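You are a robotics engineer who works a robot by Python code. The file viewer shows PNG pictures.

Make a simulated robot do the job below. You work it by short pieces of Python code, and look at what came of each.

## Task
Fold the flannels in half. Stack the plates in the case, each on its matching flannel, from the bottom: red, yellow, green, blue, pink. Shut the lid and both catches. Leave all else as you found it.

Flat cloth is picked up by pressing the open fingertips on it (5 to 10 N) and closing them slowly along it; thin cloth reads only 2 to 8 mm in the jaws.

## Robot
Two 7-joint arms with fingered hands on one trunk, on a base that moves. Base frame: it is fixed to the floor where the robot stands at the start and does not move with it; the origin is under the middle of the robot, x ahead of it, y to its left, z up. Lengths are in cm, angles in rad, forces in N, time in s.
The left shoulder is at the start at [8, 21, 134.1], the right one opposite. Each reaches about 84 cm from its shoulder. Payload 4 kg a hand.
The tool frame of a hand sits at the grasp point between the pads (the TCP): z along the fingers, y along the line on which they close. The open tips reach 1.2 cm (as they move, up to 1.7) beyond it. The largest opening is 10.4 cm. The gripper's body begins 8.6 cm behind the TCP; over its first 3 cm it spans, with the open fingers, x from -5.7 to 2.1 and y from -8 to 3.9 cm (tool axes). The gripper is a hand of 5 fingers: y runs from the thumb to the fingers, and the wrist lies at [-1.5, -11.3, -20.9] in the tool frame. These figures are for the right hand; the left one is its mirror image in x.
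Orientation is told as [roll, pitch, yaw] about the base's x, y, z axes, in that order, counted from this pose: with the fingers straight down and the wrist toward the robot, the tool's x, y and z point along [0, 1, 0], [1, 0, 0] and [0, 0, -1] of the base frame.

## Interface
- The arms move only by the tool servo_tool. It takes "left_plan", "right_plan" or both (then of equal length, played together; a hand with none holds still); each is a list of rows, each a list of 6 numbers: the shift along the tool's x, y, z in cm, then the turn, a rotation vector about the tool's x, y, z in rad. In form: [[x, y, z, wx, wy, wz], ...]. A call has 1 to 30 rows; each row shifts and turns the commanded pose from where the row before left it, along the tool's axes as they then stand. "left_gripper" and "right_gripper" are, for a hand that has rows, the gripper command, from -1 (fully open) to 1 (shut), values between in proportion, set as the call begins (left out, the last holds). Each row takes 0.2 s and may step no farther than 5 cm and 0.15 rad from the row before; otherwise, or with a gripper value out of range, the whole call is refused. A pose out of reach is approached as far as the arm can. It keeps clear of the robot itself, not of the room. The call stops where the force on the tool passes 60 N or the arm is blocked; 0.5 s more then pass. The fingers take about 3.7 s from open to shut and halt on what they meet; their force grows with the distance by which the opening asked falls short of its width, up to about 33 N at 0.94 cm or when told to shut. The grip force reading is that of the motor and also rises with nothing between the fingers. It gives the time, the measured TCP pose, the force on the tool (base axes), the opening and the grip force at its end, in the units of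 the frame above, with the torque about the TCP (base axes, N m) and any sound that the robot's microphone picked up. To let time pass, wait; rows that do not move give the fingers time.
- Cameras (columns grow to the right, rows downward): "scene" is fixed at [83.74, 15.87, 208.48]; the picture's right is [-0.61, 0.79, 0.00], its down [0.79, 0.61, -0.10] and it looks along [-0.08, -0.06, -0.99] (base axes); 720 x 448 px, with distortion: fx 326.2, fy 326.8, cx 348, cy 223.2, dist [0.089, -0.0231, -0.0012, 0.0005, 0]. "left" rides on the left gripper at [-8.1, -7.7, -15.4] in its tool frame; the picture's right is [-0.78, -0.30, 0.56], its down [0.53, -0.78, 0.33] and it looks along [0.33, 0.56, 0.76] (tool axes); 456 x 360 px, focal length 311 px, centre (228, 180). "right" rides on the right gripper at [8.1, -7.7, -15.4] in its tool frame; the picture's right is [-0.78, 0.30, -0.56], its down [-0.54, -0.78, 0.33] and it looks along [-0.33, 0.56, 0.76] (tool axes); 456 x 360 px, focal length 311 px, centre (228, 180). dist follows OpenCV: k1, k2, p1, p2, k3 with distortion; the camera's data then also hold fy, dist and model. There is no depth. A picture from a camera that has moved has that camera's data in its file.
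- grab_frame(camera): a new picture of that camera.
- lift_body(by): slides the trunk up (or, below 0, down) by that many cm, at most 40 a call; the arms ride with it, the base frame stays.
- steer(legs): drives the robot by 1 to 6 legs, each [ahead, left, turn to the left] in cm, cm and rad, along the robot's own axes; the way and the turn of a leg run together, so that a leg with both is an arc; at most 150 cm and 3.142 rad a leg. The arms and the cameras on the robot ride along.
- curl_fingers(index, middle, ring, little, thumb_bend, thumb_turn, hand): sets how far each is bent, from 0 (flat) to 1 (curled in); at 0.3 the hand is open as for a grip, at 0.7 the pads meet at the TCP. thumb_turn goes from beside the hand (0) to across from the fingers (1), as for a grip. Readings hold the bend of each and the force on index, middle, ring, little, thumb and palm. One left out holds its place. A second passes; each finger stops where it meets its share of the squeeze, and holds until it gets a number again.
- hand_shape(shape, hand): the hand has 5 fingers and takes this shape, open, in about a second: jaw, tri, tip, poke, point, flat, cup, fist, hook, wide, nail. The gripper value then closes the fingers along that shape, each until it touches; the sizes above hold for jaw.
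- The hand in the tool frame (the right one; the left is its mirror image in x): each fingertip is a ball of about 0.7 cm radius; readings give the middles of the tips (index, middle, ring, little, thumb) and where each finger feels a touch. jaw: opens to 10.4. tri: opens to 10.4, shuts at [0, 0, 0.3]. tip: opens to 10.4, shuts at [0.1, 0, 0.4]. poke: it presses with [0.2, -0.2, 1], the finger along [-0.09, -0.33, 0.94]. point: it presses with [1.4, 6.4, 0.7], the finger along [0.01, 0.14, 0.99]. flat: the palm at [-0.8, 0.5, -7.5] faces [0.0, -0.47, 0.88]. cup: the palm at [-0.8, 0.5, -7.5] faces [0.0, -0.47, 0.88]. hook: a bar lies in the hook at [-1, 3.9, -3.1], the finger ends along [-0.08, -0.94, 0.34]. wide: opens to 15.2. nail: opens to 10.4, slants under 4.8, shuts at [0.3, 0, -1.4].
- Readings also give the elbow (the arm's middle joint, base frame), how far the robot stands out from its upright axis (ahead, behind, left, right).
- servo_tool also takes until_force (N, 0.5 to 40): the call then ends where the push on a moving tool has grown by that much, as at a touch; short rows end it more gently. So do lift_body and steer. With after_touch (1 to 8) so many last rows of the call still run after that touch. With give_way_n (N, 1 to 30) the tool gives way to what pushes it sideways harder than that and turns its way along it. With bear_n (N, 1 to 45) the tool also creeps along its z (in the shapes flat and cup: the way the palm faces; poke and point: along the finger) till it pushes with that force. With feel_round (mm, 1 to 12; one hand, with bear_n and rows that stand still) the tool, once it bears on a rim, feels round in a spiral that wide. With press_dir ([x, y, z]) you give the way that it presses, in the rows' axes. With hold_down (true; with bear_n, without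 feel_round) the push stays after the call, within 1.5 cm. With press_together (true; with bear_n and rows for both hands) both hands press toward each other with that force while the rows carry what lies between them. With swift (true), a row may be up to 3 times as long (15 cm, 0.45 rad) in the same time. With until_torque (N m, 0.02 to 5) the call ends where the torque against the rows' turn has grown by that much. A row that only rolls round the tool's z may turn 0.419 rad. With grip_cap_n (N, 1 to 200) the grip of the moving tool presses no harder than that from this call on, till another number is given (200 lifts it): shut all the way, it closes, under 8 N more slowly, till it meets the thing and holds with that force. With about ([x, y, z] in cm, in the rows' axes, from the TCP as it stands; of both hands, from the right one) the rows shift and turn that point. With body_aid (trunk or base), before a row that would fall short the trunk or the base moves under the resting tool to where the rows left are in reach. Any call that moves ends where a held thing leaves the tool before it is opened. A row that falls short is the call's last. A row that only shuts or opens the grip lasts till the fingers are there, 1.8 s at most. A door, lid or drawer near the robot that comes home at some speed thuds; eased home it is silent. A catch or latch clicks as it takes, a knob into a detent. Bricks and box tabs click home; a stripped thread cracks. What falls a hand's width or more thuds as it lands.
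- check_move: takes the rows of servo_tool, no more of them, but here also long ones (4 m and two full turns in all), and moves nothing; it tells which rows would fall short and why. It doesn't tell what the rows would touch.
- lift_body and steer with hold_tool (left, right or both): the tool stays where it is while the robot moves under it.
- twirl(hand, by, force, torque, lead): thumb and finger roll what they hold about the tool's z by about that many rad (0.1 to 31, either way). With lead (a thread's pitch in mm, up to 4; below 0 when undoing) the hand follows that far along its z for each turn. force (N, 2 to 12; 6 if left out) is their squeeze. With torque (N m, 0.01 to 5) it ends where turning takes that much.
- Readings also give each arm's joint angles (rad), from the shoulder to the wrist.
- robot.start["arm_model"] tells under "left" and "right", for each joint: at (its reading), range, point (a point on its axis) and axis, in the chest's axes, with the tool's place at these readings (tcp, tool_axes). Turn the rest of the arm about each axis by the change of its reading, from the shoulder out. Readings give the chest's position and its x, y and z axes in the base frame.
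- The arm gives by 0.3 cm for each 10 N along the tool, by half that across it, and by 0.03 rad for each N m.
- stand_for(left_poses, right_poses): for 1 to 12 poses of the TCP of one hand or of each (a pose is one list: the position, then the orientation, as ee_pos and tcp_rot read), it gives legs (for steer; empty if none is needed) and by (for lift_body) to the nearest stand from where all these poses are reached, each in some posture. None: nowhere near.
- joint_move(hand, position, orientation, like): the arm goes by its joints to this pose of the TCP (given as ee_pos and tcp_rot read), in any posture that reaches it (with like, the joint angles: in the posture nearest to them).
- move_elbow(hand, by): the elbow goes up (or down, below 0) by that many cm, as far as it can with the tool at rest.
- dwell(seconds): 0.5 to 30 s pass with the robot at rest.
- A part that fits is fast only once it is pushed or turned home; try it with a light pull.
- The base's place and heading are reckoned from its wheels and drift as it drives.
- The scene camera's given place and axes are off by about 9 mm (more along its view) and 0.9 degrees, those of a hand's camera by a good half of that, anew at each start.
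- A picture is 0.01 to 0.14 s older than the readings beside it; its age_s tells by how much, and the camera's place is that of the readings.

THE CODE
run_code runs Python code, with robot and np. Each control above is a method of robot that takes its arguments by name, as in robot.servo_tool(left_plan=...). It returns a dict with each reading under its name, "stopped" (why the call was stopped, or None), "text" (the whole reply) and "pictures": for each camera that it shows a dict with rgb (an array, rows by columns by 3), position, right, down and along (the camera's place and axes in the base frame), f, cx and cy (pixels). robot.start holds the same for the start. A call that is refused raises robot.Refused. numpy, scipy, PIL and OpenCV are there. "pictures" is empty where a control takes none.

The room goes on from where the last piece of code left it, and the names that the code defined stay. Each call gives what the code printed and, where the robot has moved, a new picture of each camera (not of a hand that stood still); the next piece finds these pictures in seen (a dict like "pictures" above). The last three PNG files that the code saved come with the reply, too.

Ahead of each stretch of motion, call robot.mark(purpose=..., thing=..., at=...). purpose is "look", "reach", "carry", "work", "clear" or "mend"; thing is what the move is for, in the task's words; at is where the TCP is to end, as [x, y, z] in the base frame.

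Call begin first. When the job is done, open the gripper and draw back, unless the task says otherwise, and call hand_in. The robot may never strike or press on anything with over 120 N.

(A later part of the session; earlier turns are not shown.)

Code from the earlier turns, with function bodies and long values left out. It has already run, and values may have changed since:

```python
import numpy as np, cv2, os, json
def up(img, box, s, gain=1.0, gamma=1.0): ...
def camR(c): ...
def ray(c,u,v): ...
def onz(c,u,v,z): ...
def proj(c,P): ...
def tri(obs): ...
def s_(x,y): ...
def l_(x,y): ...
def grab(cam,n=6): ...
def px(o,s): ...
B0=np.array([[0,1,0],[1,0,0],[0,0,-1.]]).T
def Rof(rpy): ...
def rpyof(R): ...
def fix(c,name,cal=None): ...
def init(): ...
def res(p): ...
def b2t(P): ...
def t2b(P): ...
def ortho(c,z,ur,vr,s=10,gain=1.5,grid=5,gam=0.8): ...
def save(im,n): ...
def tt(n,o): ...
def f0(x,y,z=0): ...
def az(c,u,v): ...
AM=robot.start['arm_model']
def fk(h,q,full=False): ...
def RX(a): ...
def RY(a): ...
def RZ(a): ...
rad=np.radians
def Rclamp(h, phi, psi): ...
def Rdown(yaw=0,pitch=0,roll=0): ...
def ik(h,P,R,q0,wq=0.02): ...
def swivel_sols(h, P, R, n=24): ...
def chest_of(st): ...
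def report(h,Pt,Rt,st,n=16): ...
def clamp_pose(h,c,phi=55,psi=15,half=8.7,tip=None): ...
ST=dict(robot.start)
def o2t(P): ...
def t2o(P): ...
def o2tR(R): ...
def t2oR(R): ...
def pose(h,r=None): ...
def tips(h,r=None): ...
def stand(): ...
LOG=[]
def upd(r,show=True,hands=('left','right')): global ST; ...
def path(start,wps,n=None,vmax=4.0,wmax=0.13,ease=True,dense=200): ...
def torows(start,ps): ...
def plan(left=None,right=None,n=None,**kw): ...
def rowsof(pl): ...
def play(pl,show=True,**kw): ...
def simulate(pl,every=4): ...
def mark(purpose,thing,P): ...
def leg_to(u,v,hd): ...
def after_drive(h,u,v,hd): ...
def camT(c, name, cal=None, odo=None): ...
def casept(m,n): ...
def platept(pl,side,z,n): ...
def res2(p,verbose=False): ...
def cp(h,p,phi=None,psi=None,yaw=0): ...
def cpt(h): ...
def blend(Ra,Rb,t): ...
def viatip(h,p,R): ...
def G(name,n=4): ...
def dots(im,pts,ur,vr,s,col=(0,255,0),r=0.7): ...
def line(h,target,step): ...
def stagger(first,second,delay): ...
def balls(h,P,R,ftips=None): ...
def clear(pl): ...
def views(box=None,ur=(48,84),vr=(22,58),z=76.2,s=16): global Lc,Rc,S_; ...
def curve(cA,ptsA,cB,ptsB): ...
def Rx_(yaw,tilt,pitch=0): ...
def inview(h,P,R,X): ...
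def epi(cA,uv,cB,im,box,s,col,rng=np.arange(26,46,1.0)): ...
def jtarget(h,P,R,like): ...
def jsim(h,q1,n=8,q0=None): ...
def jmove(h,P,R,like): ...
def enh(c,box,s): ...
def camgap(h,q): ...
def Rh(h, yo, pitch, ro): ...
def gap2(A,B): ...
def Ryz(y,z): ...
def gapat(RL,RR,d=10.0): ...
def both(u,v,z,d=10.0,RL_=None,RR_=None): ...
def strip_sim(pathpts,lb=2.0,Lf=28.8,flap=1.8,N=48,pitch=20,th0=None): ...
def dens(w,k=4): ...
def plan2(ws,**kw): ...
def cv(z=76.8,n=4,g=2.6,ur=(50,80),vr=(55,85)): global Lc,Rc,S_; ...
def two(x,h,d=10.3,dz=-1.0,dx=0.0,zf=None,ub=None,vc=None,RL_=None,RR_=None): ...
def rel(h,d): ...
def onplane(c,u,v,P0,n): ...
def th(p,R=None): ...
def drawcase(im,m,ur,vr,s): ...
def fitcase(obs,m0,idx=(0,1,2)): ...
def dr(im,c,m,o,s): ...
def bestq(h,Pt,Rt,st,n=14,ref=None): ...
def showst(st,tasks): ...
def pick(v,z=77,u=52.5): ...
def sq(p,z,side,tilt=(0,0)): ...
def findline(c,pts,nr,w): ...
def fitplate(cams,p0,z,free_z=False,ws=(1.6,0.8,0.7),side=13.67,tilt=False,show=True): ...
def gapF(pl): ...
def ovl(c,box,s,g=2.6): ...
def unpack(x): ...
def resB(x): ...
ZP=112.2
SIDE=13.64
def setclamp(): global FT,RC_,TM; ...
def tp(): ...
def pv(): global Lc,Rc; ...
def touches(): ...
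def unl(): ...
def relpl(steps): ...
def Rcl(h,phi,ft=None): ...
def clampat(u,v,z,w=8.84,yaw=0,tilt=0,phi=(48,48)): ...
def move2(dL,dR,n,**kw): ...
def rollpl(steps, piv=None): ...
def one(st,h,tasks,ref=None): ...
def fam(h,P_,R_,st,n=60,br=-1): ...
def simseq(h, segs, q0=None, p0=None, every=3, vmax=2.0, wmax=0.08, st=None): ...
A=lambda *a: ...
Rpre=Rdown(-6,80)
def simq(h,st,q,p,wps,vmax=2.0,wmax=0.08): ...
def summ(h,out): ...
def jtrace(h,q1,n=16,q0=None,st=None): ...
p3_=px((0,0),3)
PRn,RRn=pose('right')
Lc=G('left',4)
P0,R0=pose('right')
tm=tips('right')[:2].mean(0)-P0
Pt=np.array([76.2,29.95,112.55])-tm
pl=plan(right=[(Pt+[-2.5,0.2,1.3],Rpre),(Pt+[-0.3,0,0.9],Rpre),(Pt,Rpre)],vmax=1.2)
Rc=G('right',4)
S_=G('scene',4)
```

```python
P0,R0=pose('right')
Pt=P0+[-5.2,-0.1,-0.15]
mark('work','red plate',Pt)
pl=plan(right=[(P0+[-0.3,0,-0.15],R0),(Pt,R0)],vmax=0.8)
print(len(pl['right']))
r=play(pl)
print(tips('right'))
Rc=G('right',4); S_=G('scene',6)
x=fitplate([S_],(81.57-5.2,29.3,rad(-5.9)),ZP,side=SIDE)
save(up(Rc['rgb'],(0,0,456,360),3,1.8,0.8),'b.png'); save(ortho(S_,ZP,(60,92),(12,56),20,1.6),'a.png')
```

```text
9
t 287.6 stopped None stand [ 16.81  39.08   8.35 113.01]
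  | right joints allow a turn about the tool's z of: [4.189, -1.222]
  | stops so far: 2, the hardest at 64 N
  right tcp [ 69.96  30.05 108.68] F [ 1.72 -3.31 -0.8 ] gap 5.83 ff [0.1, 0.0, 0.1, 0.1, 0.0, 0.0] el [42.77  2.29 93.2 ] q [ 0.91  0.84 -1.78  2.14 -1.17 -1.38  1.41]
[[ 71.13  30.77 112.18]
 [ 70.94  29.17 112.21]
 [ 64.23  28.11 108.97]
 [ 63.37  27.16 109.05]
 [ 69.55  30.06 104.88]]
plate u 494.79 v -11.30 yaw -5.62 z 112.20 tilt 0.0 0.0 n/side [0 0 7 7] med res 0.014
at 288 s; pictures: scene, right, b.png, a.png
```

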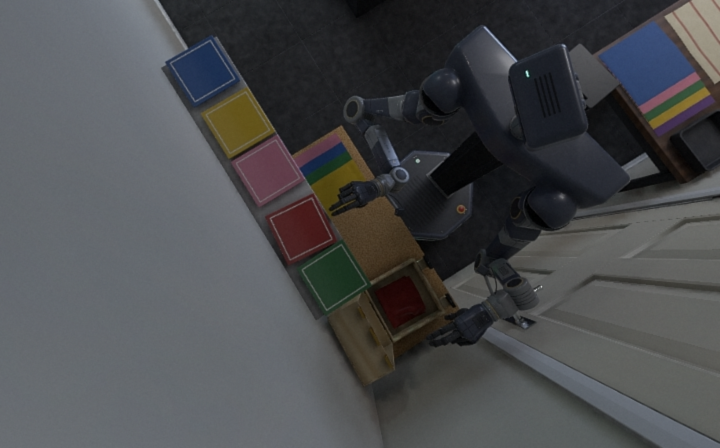

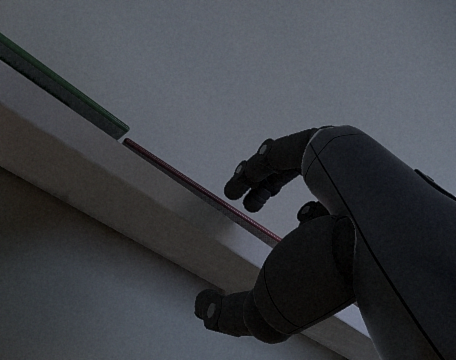

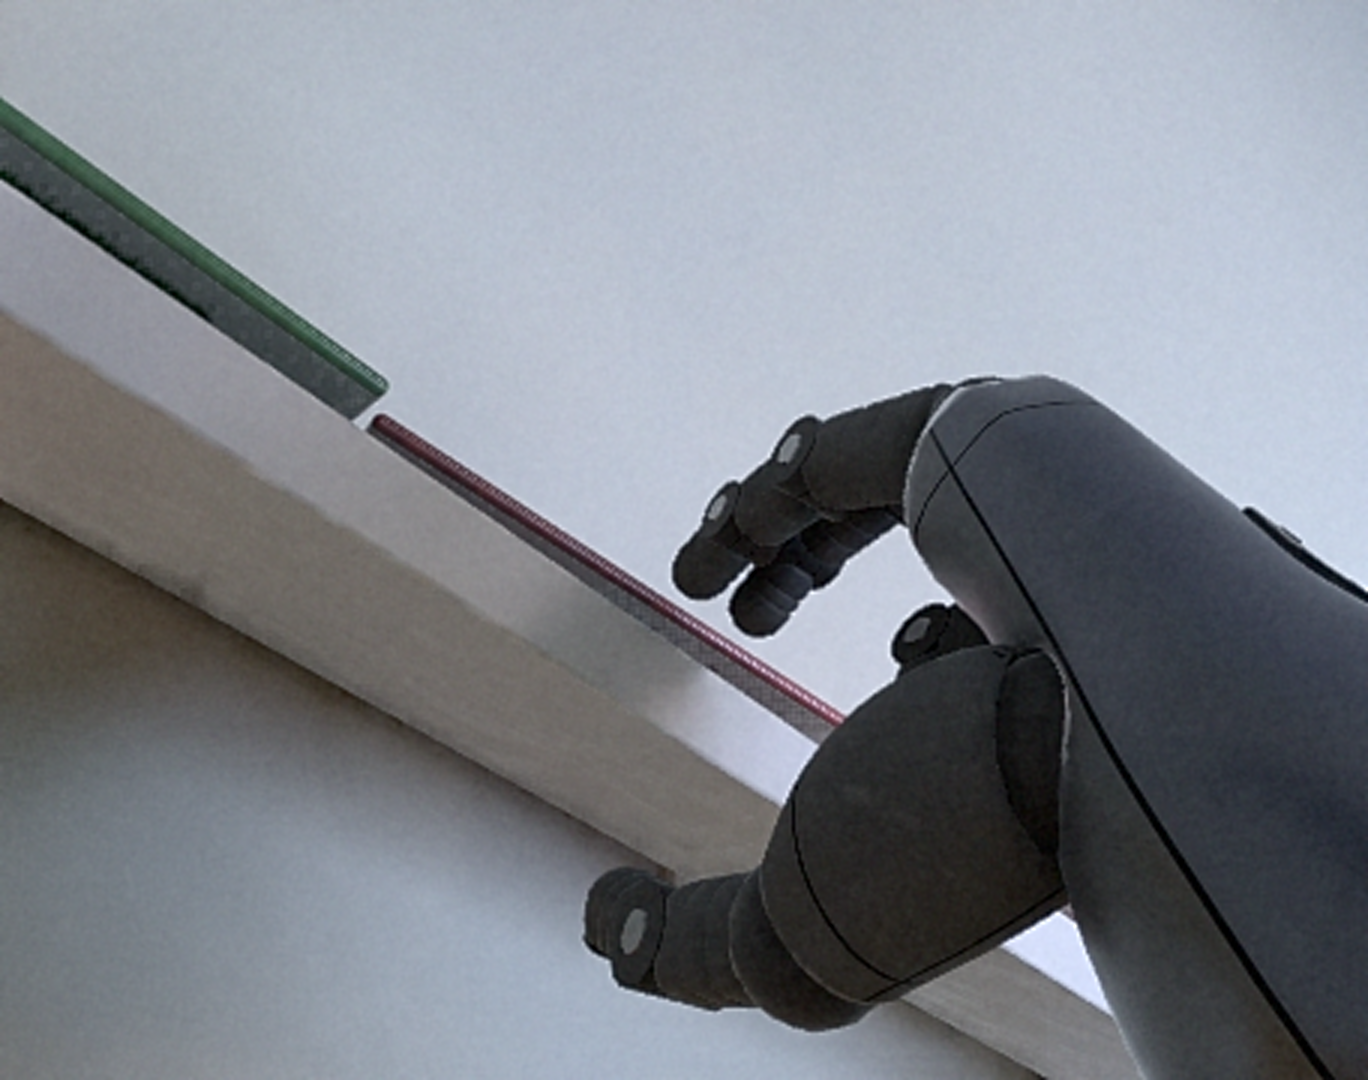

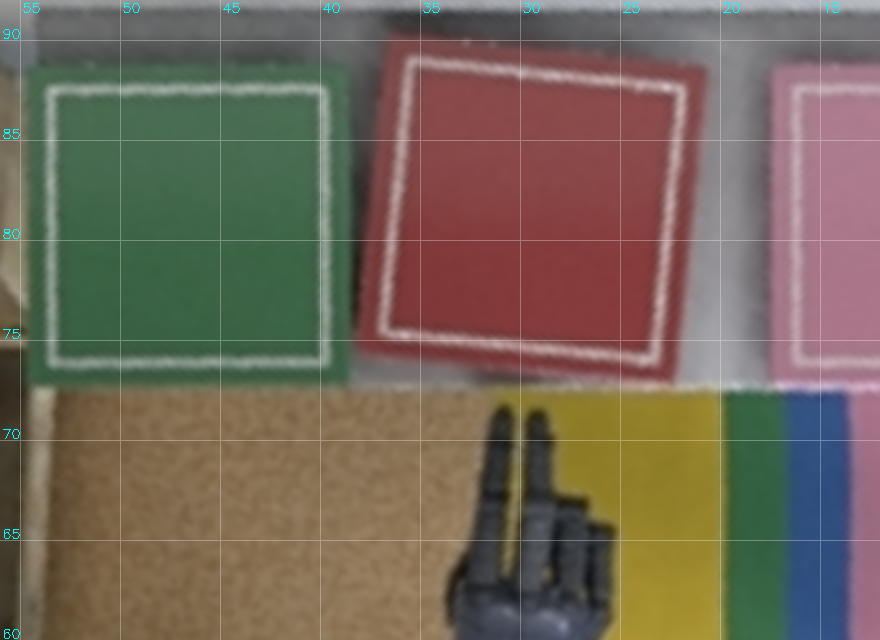

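```python
print(np.round(AM['right']['range'],2).tolist())
tl=np.array(ST['right_fingertips']); print(tl, ST['right_bend'])
Rdr=Rdown(-24,80)
tm=Rdr@tl[:2].mean(0)
Pt=np.array([76.6,29.9,111.85])-tm
P0,R0=pose('right')
wps=[(P0+[0.6,0,1.2],blend(R0,Rdr,0.3)),(Pt+[-1.5,0,1.7],Rdr),(Pt+[-0.1,0,1.2],Rdr),(Pt,Rdr)]
pl=plan(right=wps,vmax=1.2,wmax=0.08); print(len(pl['right'])); simulate(pl,3)
print(robot.check_move(**rowsof(pl))['text'][:400])
# look at old logs with finger forces from the two-hand hold
for r in LOG[-30:]:
    if 'right_finger forces' in r and max(r['right_finger forces'])>1: print(r['time'],r['right_finger forces'],r['left_finger forces'],np.round(b2t(r['right_wrist_force']),1),np.round(b2t(r['left_wrist_force']),1),np.round(o2t(r['right_ee_pos']),1),np.round(o2t(r['left_ee_pos']),1))
```

```text
[[-1.87, 1.87], [-1.15, 2.16], [-2.57, 2.57], [0.03, 2.57], [-2.86, 2.86], [-2.01, 2.01], [-3.0, 3.0]]
[[ 0.82  3.64  0.44]
 [-0.79  3.66  0.42]
 [-2.54 -0.71 -5.45]
 [-3.58 -0.77 -6.21]
 [-0.02 -3.81  0.27]] [0.47, 0.48, 0.95, 0.96, 0.48, 0.99]
9
right 0 tcp [ 70.06  30.05 109.05] el [43.04  2.9  93.22] wr [ 47.45  31.43 101.63] q [ 0.88  0.83 -1.75  2.12 -1.16 -1.39  1.39] err 0.001
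right 3 tcp [ 72.33  30.2  110.  ] el [46.41  7.68 92.72] wr [ 50.41  35.83 102.5 ] q [ 0.61  0.83 -1.53  1.96 -1.18 -1.55  1.26] err 0.000
right 6 tcp [ 75.52  30.32 109.54] el [48.29  9.96 93.37] wr [ 54.3   38.13 102.01] q [ 0.49  0.86 -1.43  1.79 -1.17 -1.59  1.28] err 0.000
right 8 tcp [ 75.63  30.32 108.33] el [47.84  9.85 92.96] wr [ 54.4   38.13 100.79] q [ 0.5   0.84 -1.45  1.77 -1.2  -1.59  1.31] err 0.000
every row is in reach
right fingertips at the last pose, as now bent (base frame): [[82.3, 2.3, 111.9], [81.1, 1.1, 111.9], [75.3, 4.5, 108.6], [74.0, 4.2, 108.7], [80.7, 2.7, 104.6]]
242.9 [0.0, 2.4, 1.1, 0.1, 0.0, 0.1] [0.1, 1.6, 0.2, 0.0, 0.0, 0.1] [1.1 2.3 2.6] [ 2.7 -4.6  3. ] [ 79.6  25.8 118.2] [ 79.8  29.6 118.3]
244.6 [0.0, 2.6, 0.8, 0.1, 0.0, 0.0] [0.1, 1.1, 0.7, 0.0, 0.0, 0.1] [ 1.6 -1.9  0.8] [ 0.4 -1.5 -0.3] [ 79.8  26.  118.2] [ 79.9  29.1 118.3]
245.9 [0.1, 4.0, 1.6, 0.0, 0.1, 0.1] [0.1, 3.1, 3.2, 0.1, 0.0, 0.0] [ 0.  -5.4  1.1] [ 2.5  4.2 -0.4] [ 79.6  26.5 118.2] [ 79.9  28.8 118.2]
248.9 [0.1, 4.2, 2.4, 0.0, 0.0, 0.0] [0.0, 3.7, 3.2, 0.0, 0.0, 0.0] [ 0.7 -5.9 -2.8] [ 1.7  4.8 -1.3] [ 79.6  26.6 119.3] [ 79.9  28.7 119.4]
255.2 [0.0, 2.0, 0.0, 0.0, 0.0, 0.1] [0.0, 0.5, 0.0, 0.0, 0.0, 0.1] [1.1 1.4 2.6] [ 0.2 -1.1  1.1] [ 80.6  27.2 117.5] [ 80.6  29.1 116.7]
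256.7 [0.0, 1.7, 5.8, 0.0, 0.1, 0.0] [0.0, 5.1, 1.8, 0.0, 0.1, 0.1] [ 0.5 -6.3  2. ] [1.9 6.1 0.6] [ 80.5  27.9 117.4] [ 80.6  28.5 116.5]
260.1 [0.4, 1.3, 8.6, 0.1, 0.1, 0.0] [0.1, 5.6, 4.9, 0.0, 0.0, 0.1] [-0.4 -8.6 -2.6] [ 2.9  6.8 -0.8] [ 80.6  25.2 120.9] [ 80.7  31.  120.2]
285.5 [1.9, 2.0, 0.1, 0.0, 0.1, 0.0] [0.1, 0.0, 0.0, 0.1, 0.0, 0.1] [ 0.  -4.2  3.5] [ 3.  -1.4  0.1] [ 75.1  30.1 109. ] [ 62.9  75.1 109.7]
at 288 s; pictures: scene
```

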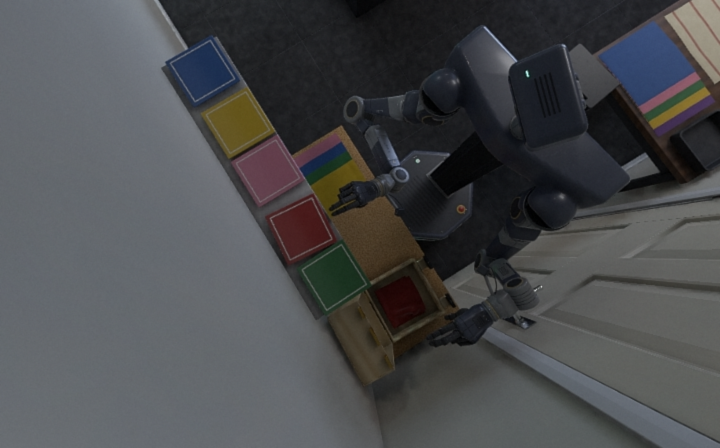

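```python
mark('mend','red plate',Pt)
r=play(pl)
print(tips('right')); print([np.round(pose('right')[0]+pose('right')[1]@np.array(t),2) if t is not None else None for t in ST['right_touch']])
ff=ST['right_finger forces']
if 8<ff[0]+ff[1]<20 and max(ff[2:])<3:
    P0,R0=pose('right')
    mark('work','red plate',P0+[-4.9,0,0])
    r=play({'right':[(P0+[-d,0,0],R0) for d in (0.3,0.9,1.6)]})
    print(tips('right'))
Rc=G('right',4); S_=G('scene',6)
for g in (81.5,80.7,80.0): x=fitplate([S_],(g,29.4,rad(-5.9)),ZP,side=SIDE)
save(up(Rc['rgb'],(0,0,456,360),3,1.8,0.8),'b.png'); save(ortho(S_,ZP,(60,92),(12,56),20,1.6),'a.png')
```

```text
t 289.9 stopped None stand [ 16.81  39.08   8.35 112.96]
  | right joints allow a turn about the tool's z of: [2.443, -1.92]
  | stops so far: 2, the hardest at 64 N
  right tcp [ 75.52  30.36 108.79] F [-1.12 -5.18  6.9 ] gap 6.31 ff [3.7, 3.7, 0.1, 0.1, 0.1, 0.1] el [48.09  9.81 92.9 ] q [ 0.49  0.85 -1.45  1.78 -1.2  -1.6   1.31]
[[ 76.81  30.76 112.77]
 [ 76.15  29.14 112.76]
 [ 69.47  30.27 108.97]
 [ 68.35  29.63 109.03]
 [ 75.19  30.53 104.99]]
[array([ 76.84,  30.7 , 112.3 ]), array([ 76.17,  29.22, 112.2 ]), None, None, None]
plate u 81.52 v 29.41 yaw -5.84 z 112.20 tilt 0.0 0.0 n/side [22 16 22 22] med res 0.017
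plate u 81.52 v 29.41 yaw -5.84 z 112.20 tilt 0.0 0.0 n/side [22 16 22 22] med res 0.017
plate u 80.08 v 29.56 yaw -5.78 z 112.20 tilt 0.0 0.0 n/side [ 0  5 21 20] med res 0.022
at 290 s; pictures: scene, right, b.png, a.png
```

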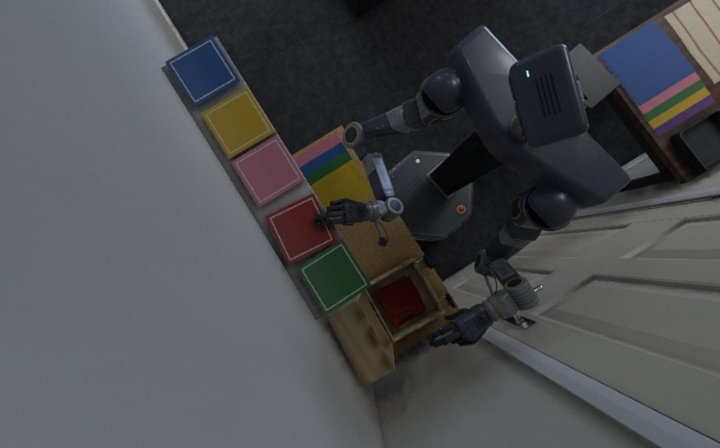

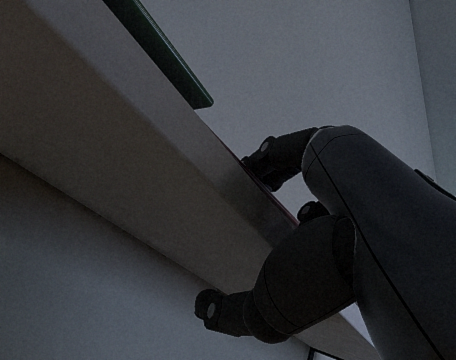

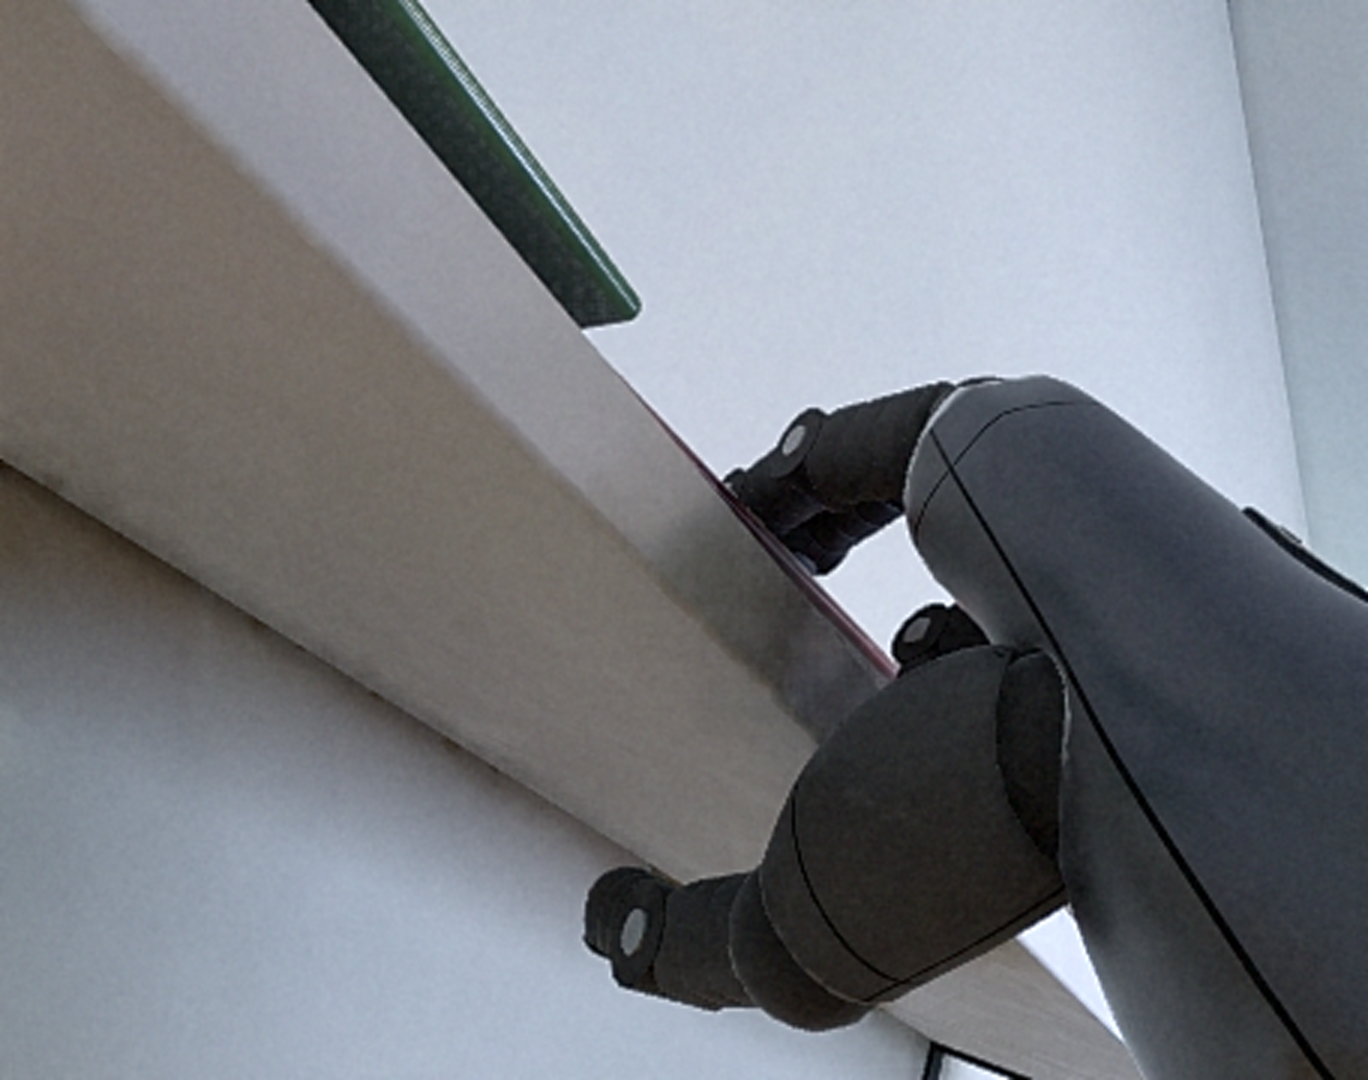

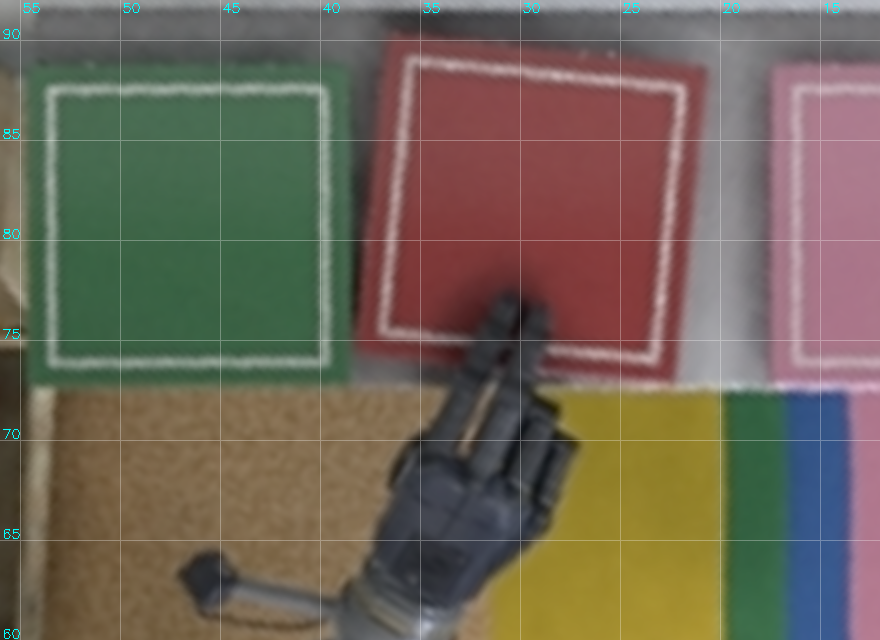

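```python
P0,R0=pose('right')
mark('work','red plate',P0+[-4.9,0,-0.5])
r=play({'right':[(P0+[-d,0,-z],R0) for d,z in ((-0.1,0.3),(-0.1,0.55),(0.3,0.55),(0.9,0.55),(1.6,0.55))]})
print(tips('right')); print([np.round(pose('right')[0]+pose('right')[1]@np.array(t),2) if t is not None else None for t in ST['right_touch']])
Rc=G('right',4); S_=G('scene',6)
for g in (81.5,80.7,80.0): x=fitplate([S_],(g,29.4,rad(-5.9)),ZP,side=SIDE)
save(up(Rc['rgb'],(0,0,456,360),3,1.8,0.8),'b.png'); save(ortho(S_,ZP,(60,92),(12,56),20,1.6),'a.png')
```

```text
t 291.4 stopped None stand [ 16.82  39.08   8.35 112.96]
  | right joints allow a turn about the tool's z of: [2.443, -1.92]
  | stops so far: 2, the hardest at 64 N
  right tcp [ 74.12  30.31 108.51] F [ 6.61 -4.22 17.8 ] gap 6.16 ff [8.4, 7.6, 0.1, 0.0, 0.0, 0.0] el [47.43  9.57 92.3 ] q [ 0.51  0.82 -1.48  1.83 -1.24 -1.61  1.28]
[[ 75.53  30.78 112.43]
 [ 74.78  29.15 112.28]
 [ 68.07  30.2  108.68]
 [ 66.95  29.56 108.74]
 [ 73.8   30.46 104.71]]
[array([ 75.43,  30.76, 112.03]), array([ 74.85,  29.06, 111.89]), None, None, None]
plate u 81.19 v 29.38 yaw -6.11 z 112.20 tilt 0.0 0.0 n/side [22 16 22 15] med res 0.041
plate u 81.19 v 29.38 yaw -6.11 z 112.20 tilt 0.0 0.0 n/side [22 16 22 15] med res 0.041
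plate u 80.02 v 29.43 yaw -8.02 z 112.20 tilt 0.0 0.0 n/side [ 0  7 20 21] med res 0.049
at 291 s; pictures: scene, right, b.png, a.png
```

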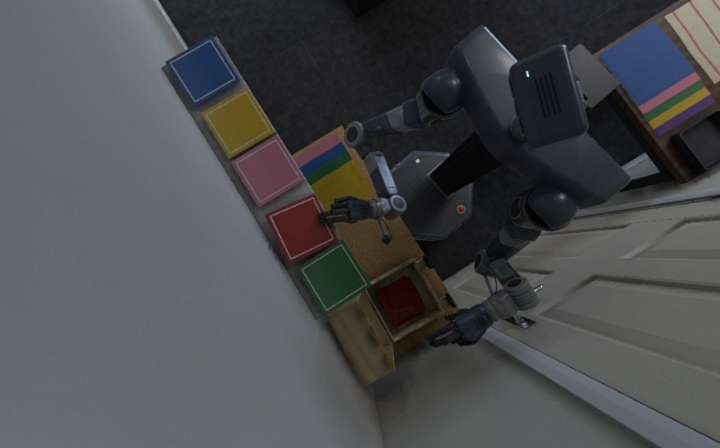

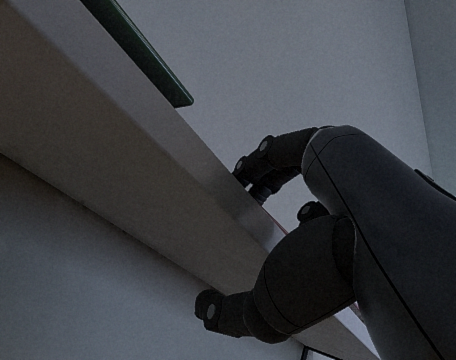

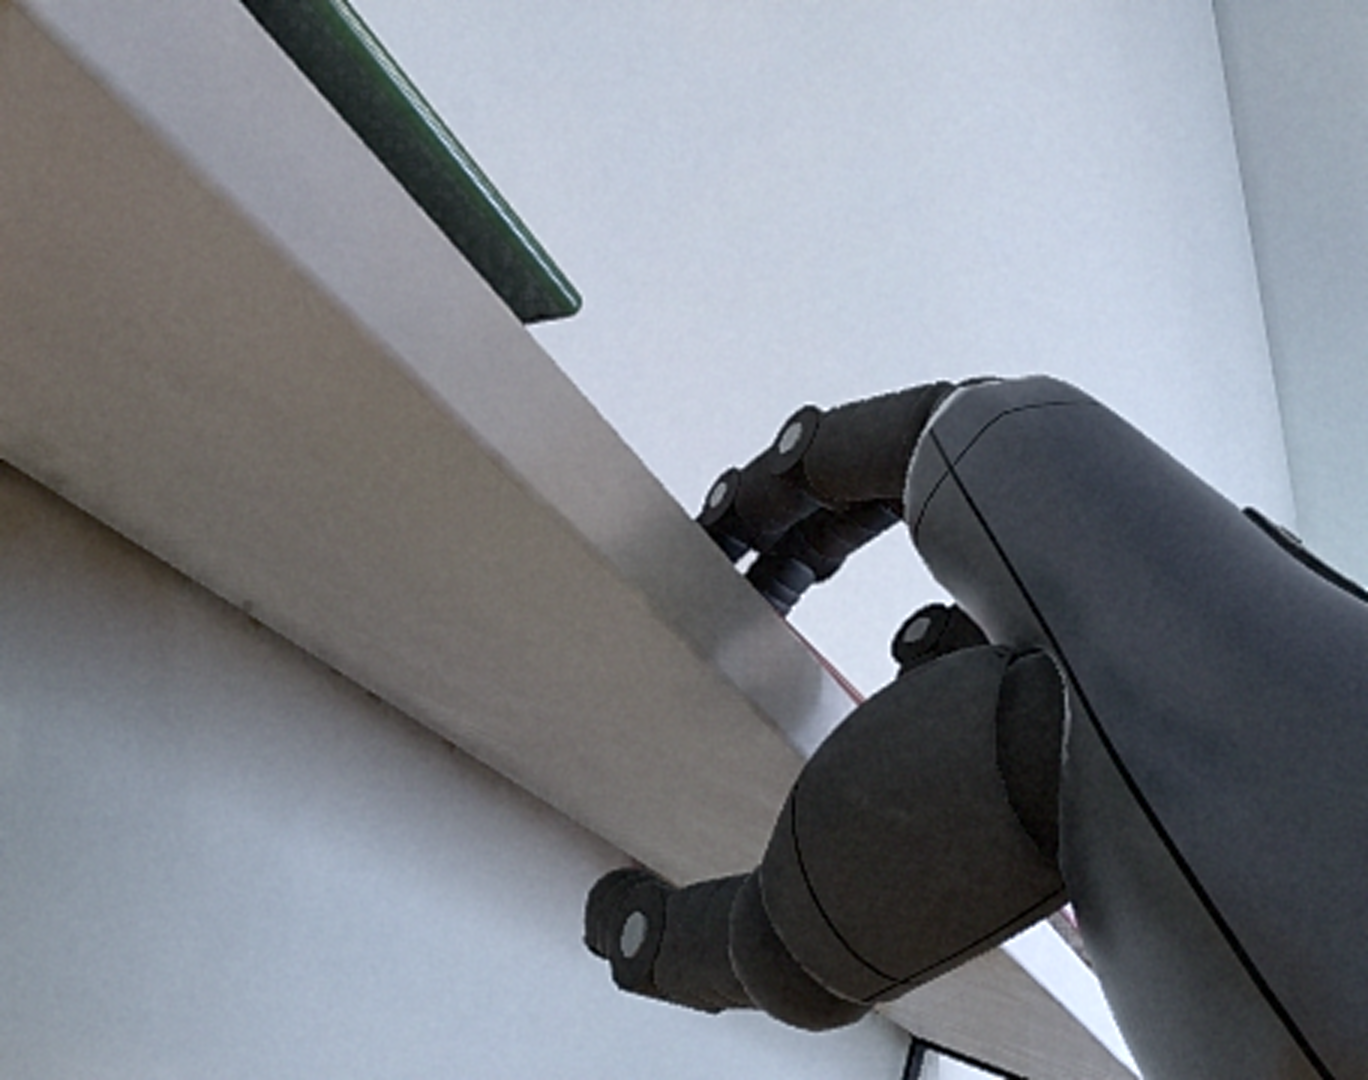

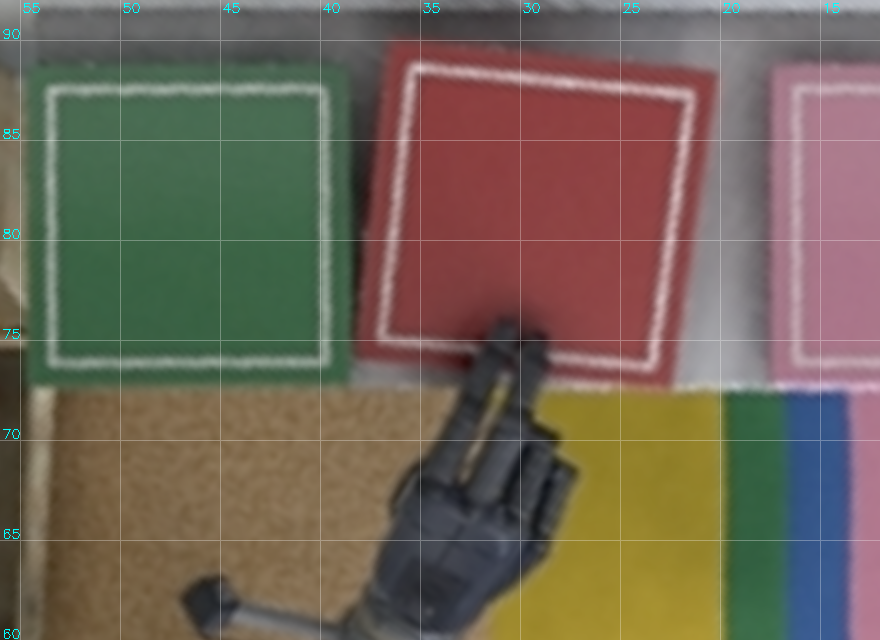

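```python
P0,R0=pose('right')
Rhk=Rdown(-6,48)
seg=[(113,[(P0+[0,0,1.6],R0),(A(69.5,30.3,110.8),Rdown(-18,76)),(A(68,30,116),Rdown(-10,60)),(A(71,29.8,119),Rhk),(A(88,28.6,115.5),Rhk),(A(90,28.5,112),Rhk),(A(84.5,29,112),Rhk),(A(80,29,116),Rdown(-6,52)),(A(68,30,117),Rdown(-6,70)),(A(65,30.3,113),Rdown(-6,86)),(A(70.5,30,112),Rdown(-6,88))])]
q,p=simseq('right',seg,every=3)
```

```text
trunk 113
   0 tcp [ 74  30 110] el [48 10 93] wr [ 53  38 103] q [ 0.5  0.8 -1.4  1.9 -1.2 -1.6  1.2] dq0.06 
   3 tcp [ 69  30 111] el [46  9 92] wr [ 46  35 107] q [ 0.6  0.8 -1.4  2.1 -1.1 -1.6  1.1] dq0.10 
   6 tcp [ 68  30 116] el [50 12 95] wr [ 44  33 116] q [ 0.4  1.  -1.   2.3 -0.6 -1.7  0.8] dq0.17 
   9 tcp [ 71  30 119] el [ 54  14 100] wr [ 48  31 125] q [ 0.3  1.2 -0.7  2.1 -0.2 -1.8  0.6] dq0.11 
  12 tcp [ 77  29 118] el [53 13 99] wr [ 54  30 124] q [ 0.3  1.1 -0.7  1.9 -0.1 -1.6  0.6] dq0.07 
  15 tcp [ 83  29 117] el [53 13 99] wr [ 60  30 123] q [ 0.4  1.1 -0.7  1.7 -0.1 -1.4  0.6] dq0.07 
  18 tcp [ 88  29 115] el [53 13 99] wr [ 65  30 121] q [ 0.4  1.1 -0.7  1.6 -0.1 -1.2  0.7] dq0.06 
  21 tcp [ 87  29 112] el [51 13 96] wr [ 64  30 118] q [ 0.4  1.  -0.7  1.6 -0.2 -1.2  0.7] dq0.08 
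  24 tcp [ 82  29 114] el [51 12 96] wr [ 59  30 119] q [ 0.4  1.  -0.7  1.8 -0.2 -1.3  0.7] dq0.05 
  27 tcp [ 77  29 116] el [50 12 95] wr [ 53  30 119] q [ 0.4  1.  -0.8  2.  -0.3 -1.4  0.7] dq0.08 
  30 tcp [ 71  30 117] el [48 12 92] wr [ 47  31 116] q [ 0.4  0.8 -0.9  2.2 -0.5 -1.4  0.7] dq0.08 
  33 tcp [ 66  30 116] el [40 12 87] wr [ 43  31 110] q [ 0.6  0.5 -1.2  2.3 -1.  -1.2  0.8] dq0.20 
  35 tcp [ 65  30 113] el [29 13 84] wr [ 43  31 103] q [ 1.1  0.2 -1.7  2.3 -1.5 -0.8  1.2] dq0.35 
  36 tcp [ 67  30 112] el [30 12 84] wr [ 45  31 102] q [ 1.1  0.2 -1.7  2.2 -1.6 -0.8  1.3] dq0.12 
  38 tcp [ 70  30 112] el [33 12 84] wr [ 49  31 101] q [ 0.9  0.3 -1.4  2.1 -1.6 -0.8  1.4] dq0.11
at 291 s; pictures: none, as the robot has not moved
```

```python
P0,R0=pose('right'); Rhk=Rdown(-6,45)
Pe=A(74,29.6,119)
mark('mend','red plate',Pe)
ps=[(P0+[0.1,0,z],R0) for z in (0.3,0.55,0.75,0.92,1.1,1.35,1.7)]
ps+=path(ps[-1],[(A(71.5,30.3,110.9),Rdown(-21,78)),(A(69.0,30.3,112.5),Rdown(-16,72)),(A(69.5,30,116.5),Rdown(-10,60)),(Pe,Rhk)],vmax=2.5,wmax=0.1)
pl={'right':ps}; print(len(ps))
c=robot.check_move(**rowsof(pl))['text']; print(c[:100])
if c.startswith('every row'):
    r=play(pl)
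    r=upd(robot.curl_fingers(index=0.57,middle=0.57,ring=1.0,little=1.0,thumb_bend=0.3,thumb_turn=0.1,hand='right'),hands=('right',))
    print(ST['right_fingertips'],ST['right_bend']); print(tips('right'))
Rc=G('right',4); S_=G('scene',6)
x=fitplate([S_],(81.3,29.4,rad(-5.9)),ZP,side=SIDE); x2=fitplate([S_,Rc],(81.3,29.4,rad(-5.9)),ZP,side=SIDE)
save(up(Rc['rgb'],(0,0,456,360),3,1.8,0.8),'b.png'); save(ortho(S_,ZP,(56,96),(12,56),20,1.6),'a.png')
```

```text
17
every row is in reach
right fingertips at the last pose, as now bent (base frame): [[82.5, 1.8, 120.
t 295.3 stopped None stand [ 16.81  39.08   8.35 113.06]
  | right joints allow a turn about the tool's z of: [2.269, -2.618]
  | stops so far: 2, the hardest at 64 N
  right tcp [ 74.02  29.58 118.4 ] F [ 0.45 -1.54 -0.4 ] gap 5.79 ff [0.0, 0.0, 0.0, 0.1, 0.0, 0.0] el [ 54.6   13.82 100.7 ] q [ 0.3   1.2  -0.65  2.02 -0.1  -1.81  0.61]
t 296.5 stopped None stand [ 16.81  39.08   8.35 113.06]
  | stops so far: 2, the hardest at 64 N
  right tcp [ 74.    29.61 118.36] F [ 0.35 -1.57 -0.2 ] gap 8.51 ff [0.0, 0.0, 0.0, 0.0, 0.1, 0.1] el [ 54.6   13.82 100.6 ] q [ 0.3   1.2  -0.65  2.02 -0.1  -1.81  0.61]
[[0.63, 2.47, 0.36], [-1.13, 2.45, 0.43], [-2.45, -1.01, -6.22], [-3.58, -0.9, -6.75], [5.99, -5.75, -1.27]] [0.56, 0.56, 1.0, 1.0, 0.34, 0.59]
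[[ 76.07  30.02 119.84]
 [ 75.92  28.26 119.77]
 [ 68.68  27.7  122.08]
 [ 68.27  26.6  122.53]
 [ 69.67  36.1  115.26]]
plate u 81.26 v 29.51 yaw -4.73 z 112.20 tilt 0.0 0.0 n/side [22 16 22 22] med res 0.020
plate u 81.22 v 29.48 yaw -4.76 z 112.20 tilt 0.0 0.0 n/side [43 26 44 25] med res 0.062
at 296 s; pictures: scene, right, b.png, a.png
```

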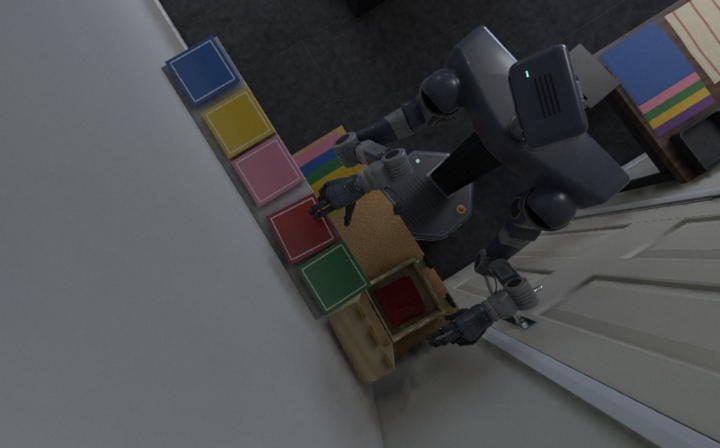

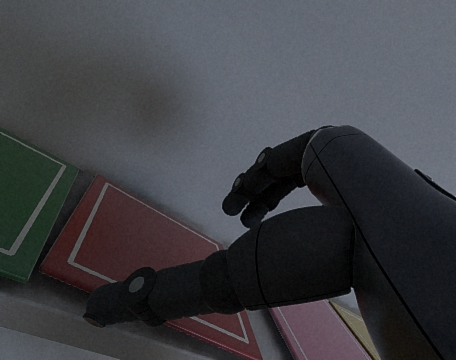

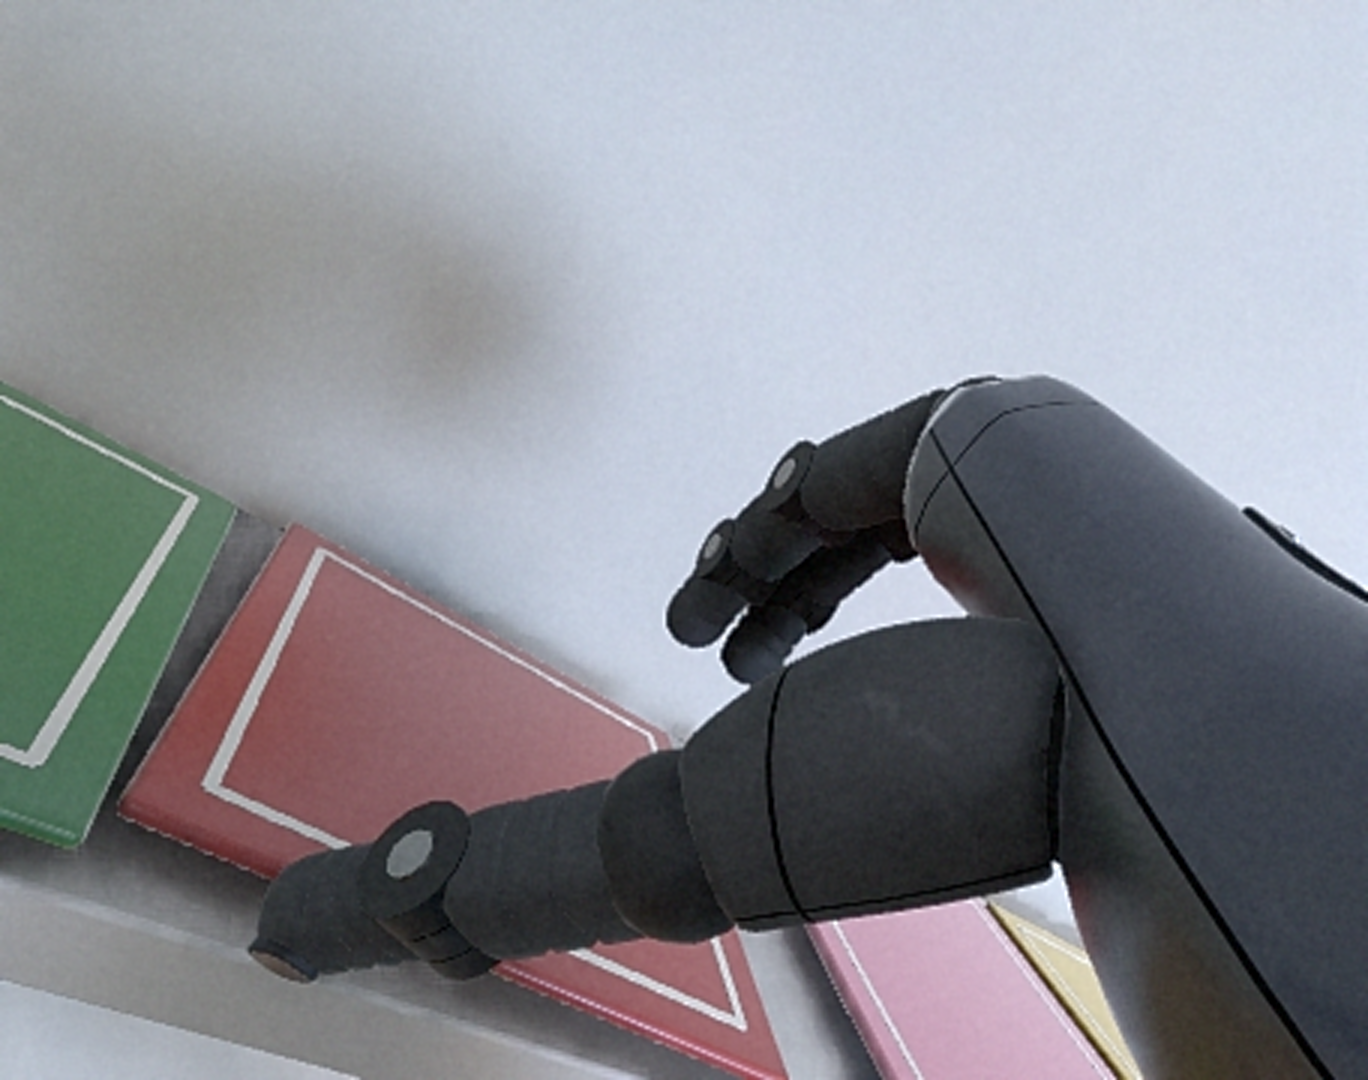

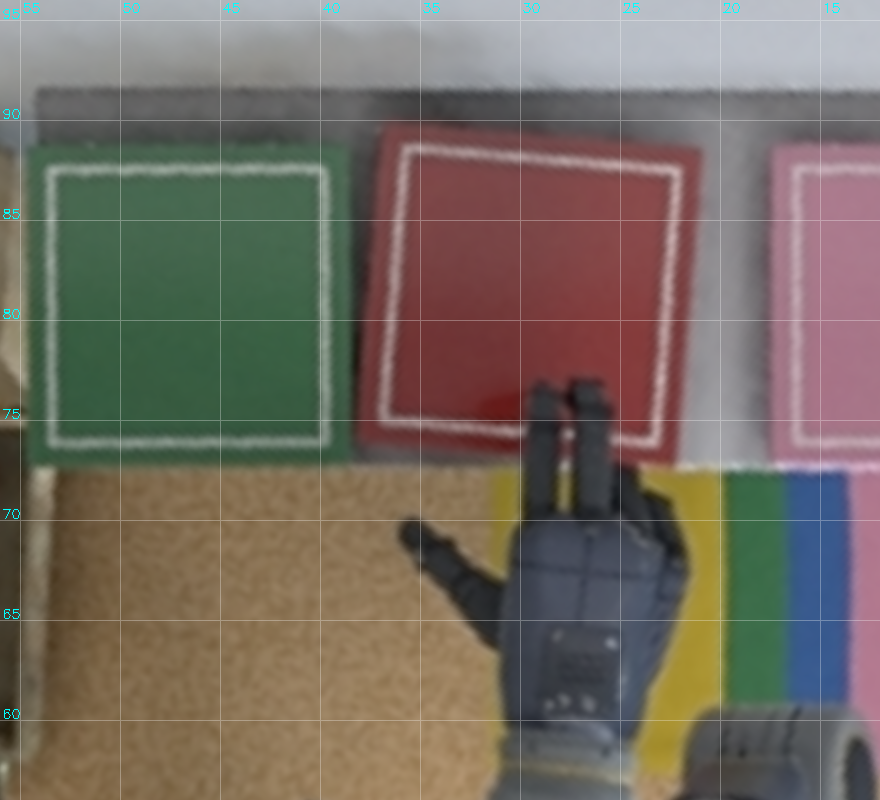

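```python
r=robot.grab_frame(camera='right'); print(r['text'][:1500]); print([k for k in r])
```

```text
taken
['stopped', 'text', 'taken', 'pictures']
at 296 s; pictures: none, as the robot has not moved
```

```python
P0,R0=pose('right'); tm=tips('right')[:2].mean(0)-P0
Pt=A(86.5,28.9,119.0)-tm
mark('reach','red plate',A(90.2,28.8,112.3)-tm)
r=play(plan(right=[(Pt,Rhk)],vmax=3.0))
print(ST['right_fingertips'],ST['right_bend']); print(tips('right'))
```

```text
t 298.2 stopped None stand [ 16.81  39.08   8.35 112.97]
  | right joints allow a turn about the tool's z of: [2.793, -2.793]
  | stops so far: 2, the hardest at 64 N
  right tcp [ 84.49  29.35 117.53] F [ 0.68 -2.2   0.6 ] gap 12.01 ff [0.1, 0.0, 0.0, 0.0, 0.1, 0.1] el [ 54.52  13.47 100.5 ] q [ 0.31  1.2  -0.64  1.68 -0.09 -1.45  0.62]
[[0.63, 2.47, 0.36], [-1.13, 2.45, 0.43], [-2.45, -1.01, -6.22], [-3.58, -0.9, -6.75], [10.54, -3.55, -6.63]] [0.56, 0.56, 1.0, 1.0, 0.34, 0.11]
[[ 86.56  29.76 119.01]
 [ 86.4   28.   118.95]
 [ 79.17  27.47 121.25]
 [ 78.75  26.38 121.7 ]
 [ 78.49  40.61 119.72]]
at 298 s; pictures: scene, right
```

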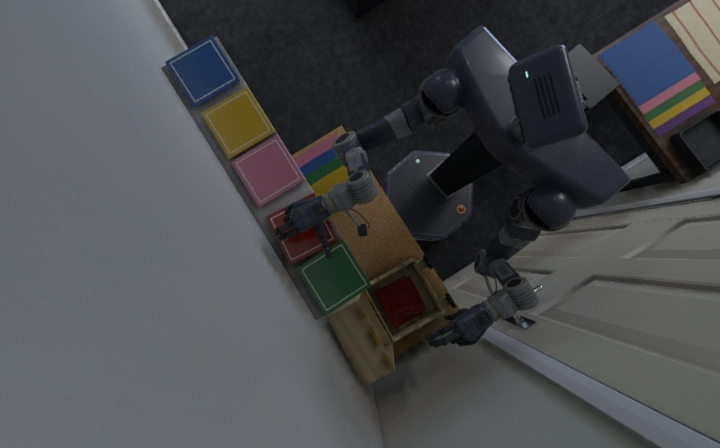

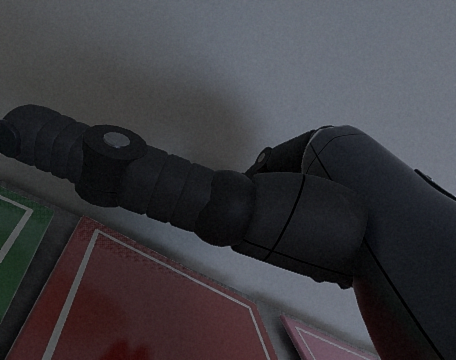

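```python
def Rhook(yaw,pitch=40,roll=3): return RZ(rad(yaw))@RX(rad(roll))@RY(-rad(pitch))@B0
Rk=Rhook(-4.5); tl=np.array(ST['right_fingertips']); tm=Rk@tl[:2].mean(0); print(tl@Rk.T-tm)
T1=A(90.05,28.85,112.15)
pl=plan(right=[(T1+[-0.3,0,3.0]-tm,Rk),(T1+[0,0,1.2]-tm,Rk),(T1-tm,Rk)],vmax=1.5)
r=play(pl); print(tips('right'))
if max(ST['right_finger forces'])<0.8:
    P0,R0=pose('right'); Pt=P0+[-5.6,-0.15,0]
    mark('work','red plate',Pt)
    r=play(plan(right=[(Pt,R0)],vmax=0.9)); print(tips('right'))
Rc=G('right',4); S_=G('scene',6)
x=fitplate([S_],(75.8,29.4,rad(-4.7)),ZP,side=SIDE)
save(up(Rc['rgb'],(0,0,456,360),3,1.8,0.8),'b.png'); save(ortho(S_,ZP,(56,96),(12,56),20,1.6),'a.png')
```

```text
[[ 0.05  0.88  0.08]
 [-0.05 -0.88 -0.08]
 [-7.07 -1.8   2.72]
 [-7.42 -2.93  3.13]
 [-8.25 11.38  2.08]]
t 300.3 stopped None stand [ 16.81  39.08   8.35 112.92]
  | right joints allow a turn about the tool's z of: [2.618, -2.967]
  | stops so far: 2, the hardest at 64 N
  right tcp [ 88.04  29.37 110.9 ] F [ 1.07 -1.21  0.3 ] gap 12.01 ff [0.0, 0.0, 0.0, 0.0, 0.0, 0.0] el [52.82 13.16 97.4 ] q [ 0.34  1.08 -0.64  1.57 -0.06 -1.29  0.65]
[[ 90.19  29.77 112.24]
 [ 90.09  28.02 112.09]
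 [ 83.08  27.09 114.89]
 [ 82.73  25.96 115.31]
 [ 81.85  40.25 114.2 ]]
t 302.5 stopped None stand [ 16.81  39.08   8.35 113.03]
  | right joints allow a turn about the tool's z of: [2.967, -3.84]
  | stops so far: 2, the hardest at 64 N
  right tcp [ 82.41  29.16 110.94] F [ 3.   -1.26  1.6 ] gap 12.01 ff [2.2, 0.5, 0.0, 0.0, 0.0, 0.0] el [51.45 12.55 95.8 ] q [ 0.37  1.01 -0.66  1.8  -0.07 -1.44  0.65]
[[ 84.51  29.5  111.99]
 [ 84.22  27.76 112.2 ]
 [ 77.45  26.88 114.93]
 [ 77.1   25.75 115.35]
 [ 76.22  40.05 114.24]]
plate u 75.38 v 29.81 yaw -7.88 z 112.20 tilt 0.0 0.0 n/side [12 11 18 10] med res 0.022
at 303 s; pictures: scene, right, b.png, a.png
```

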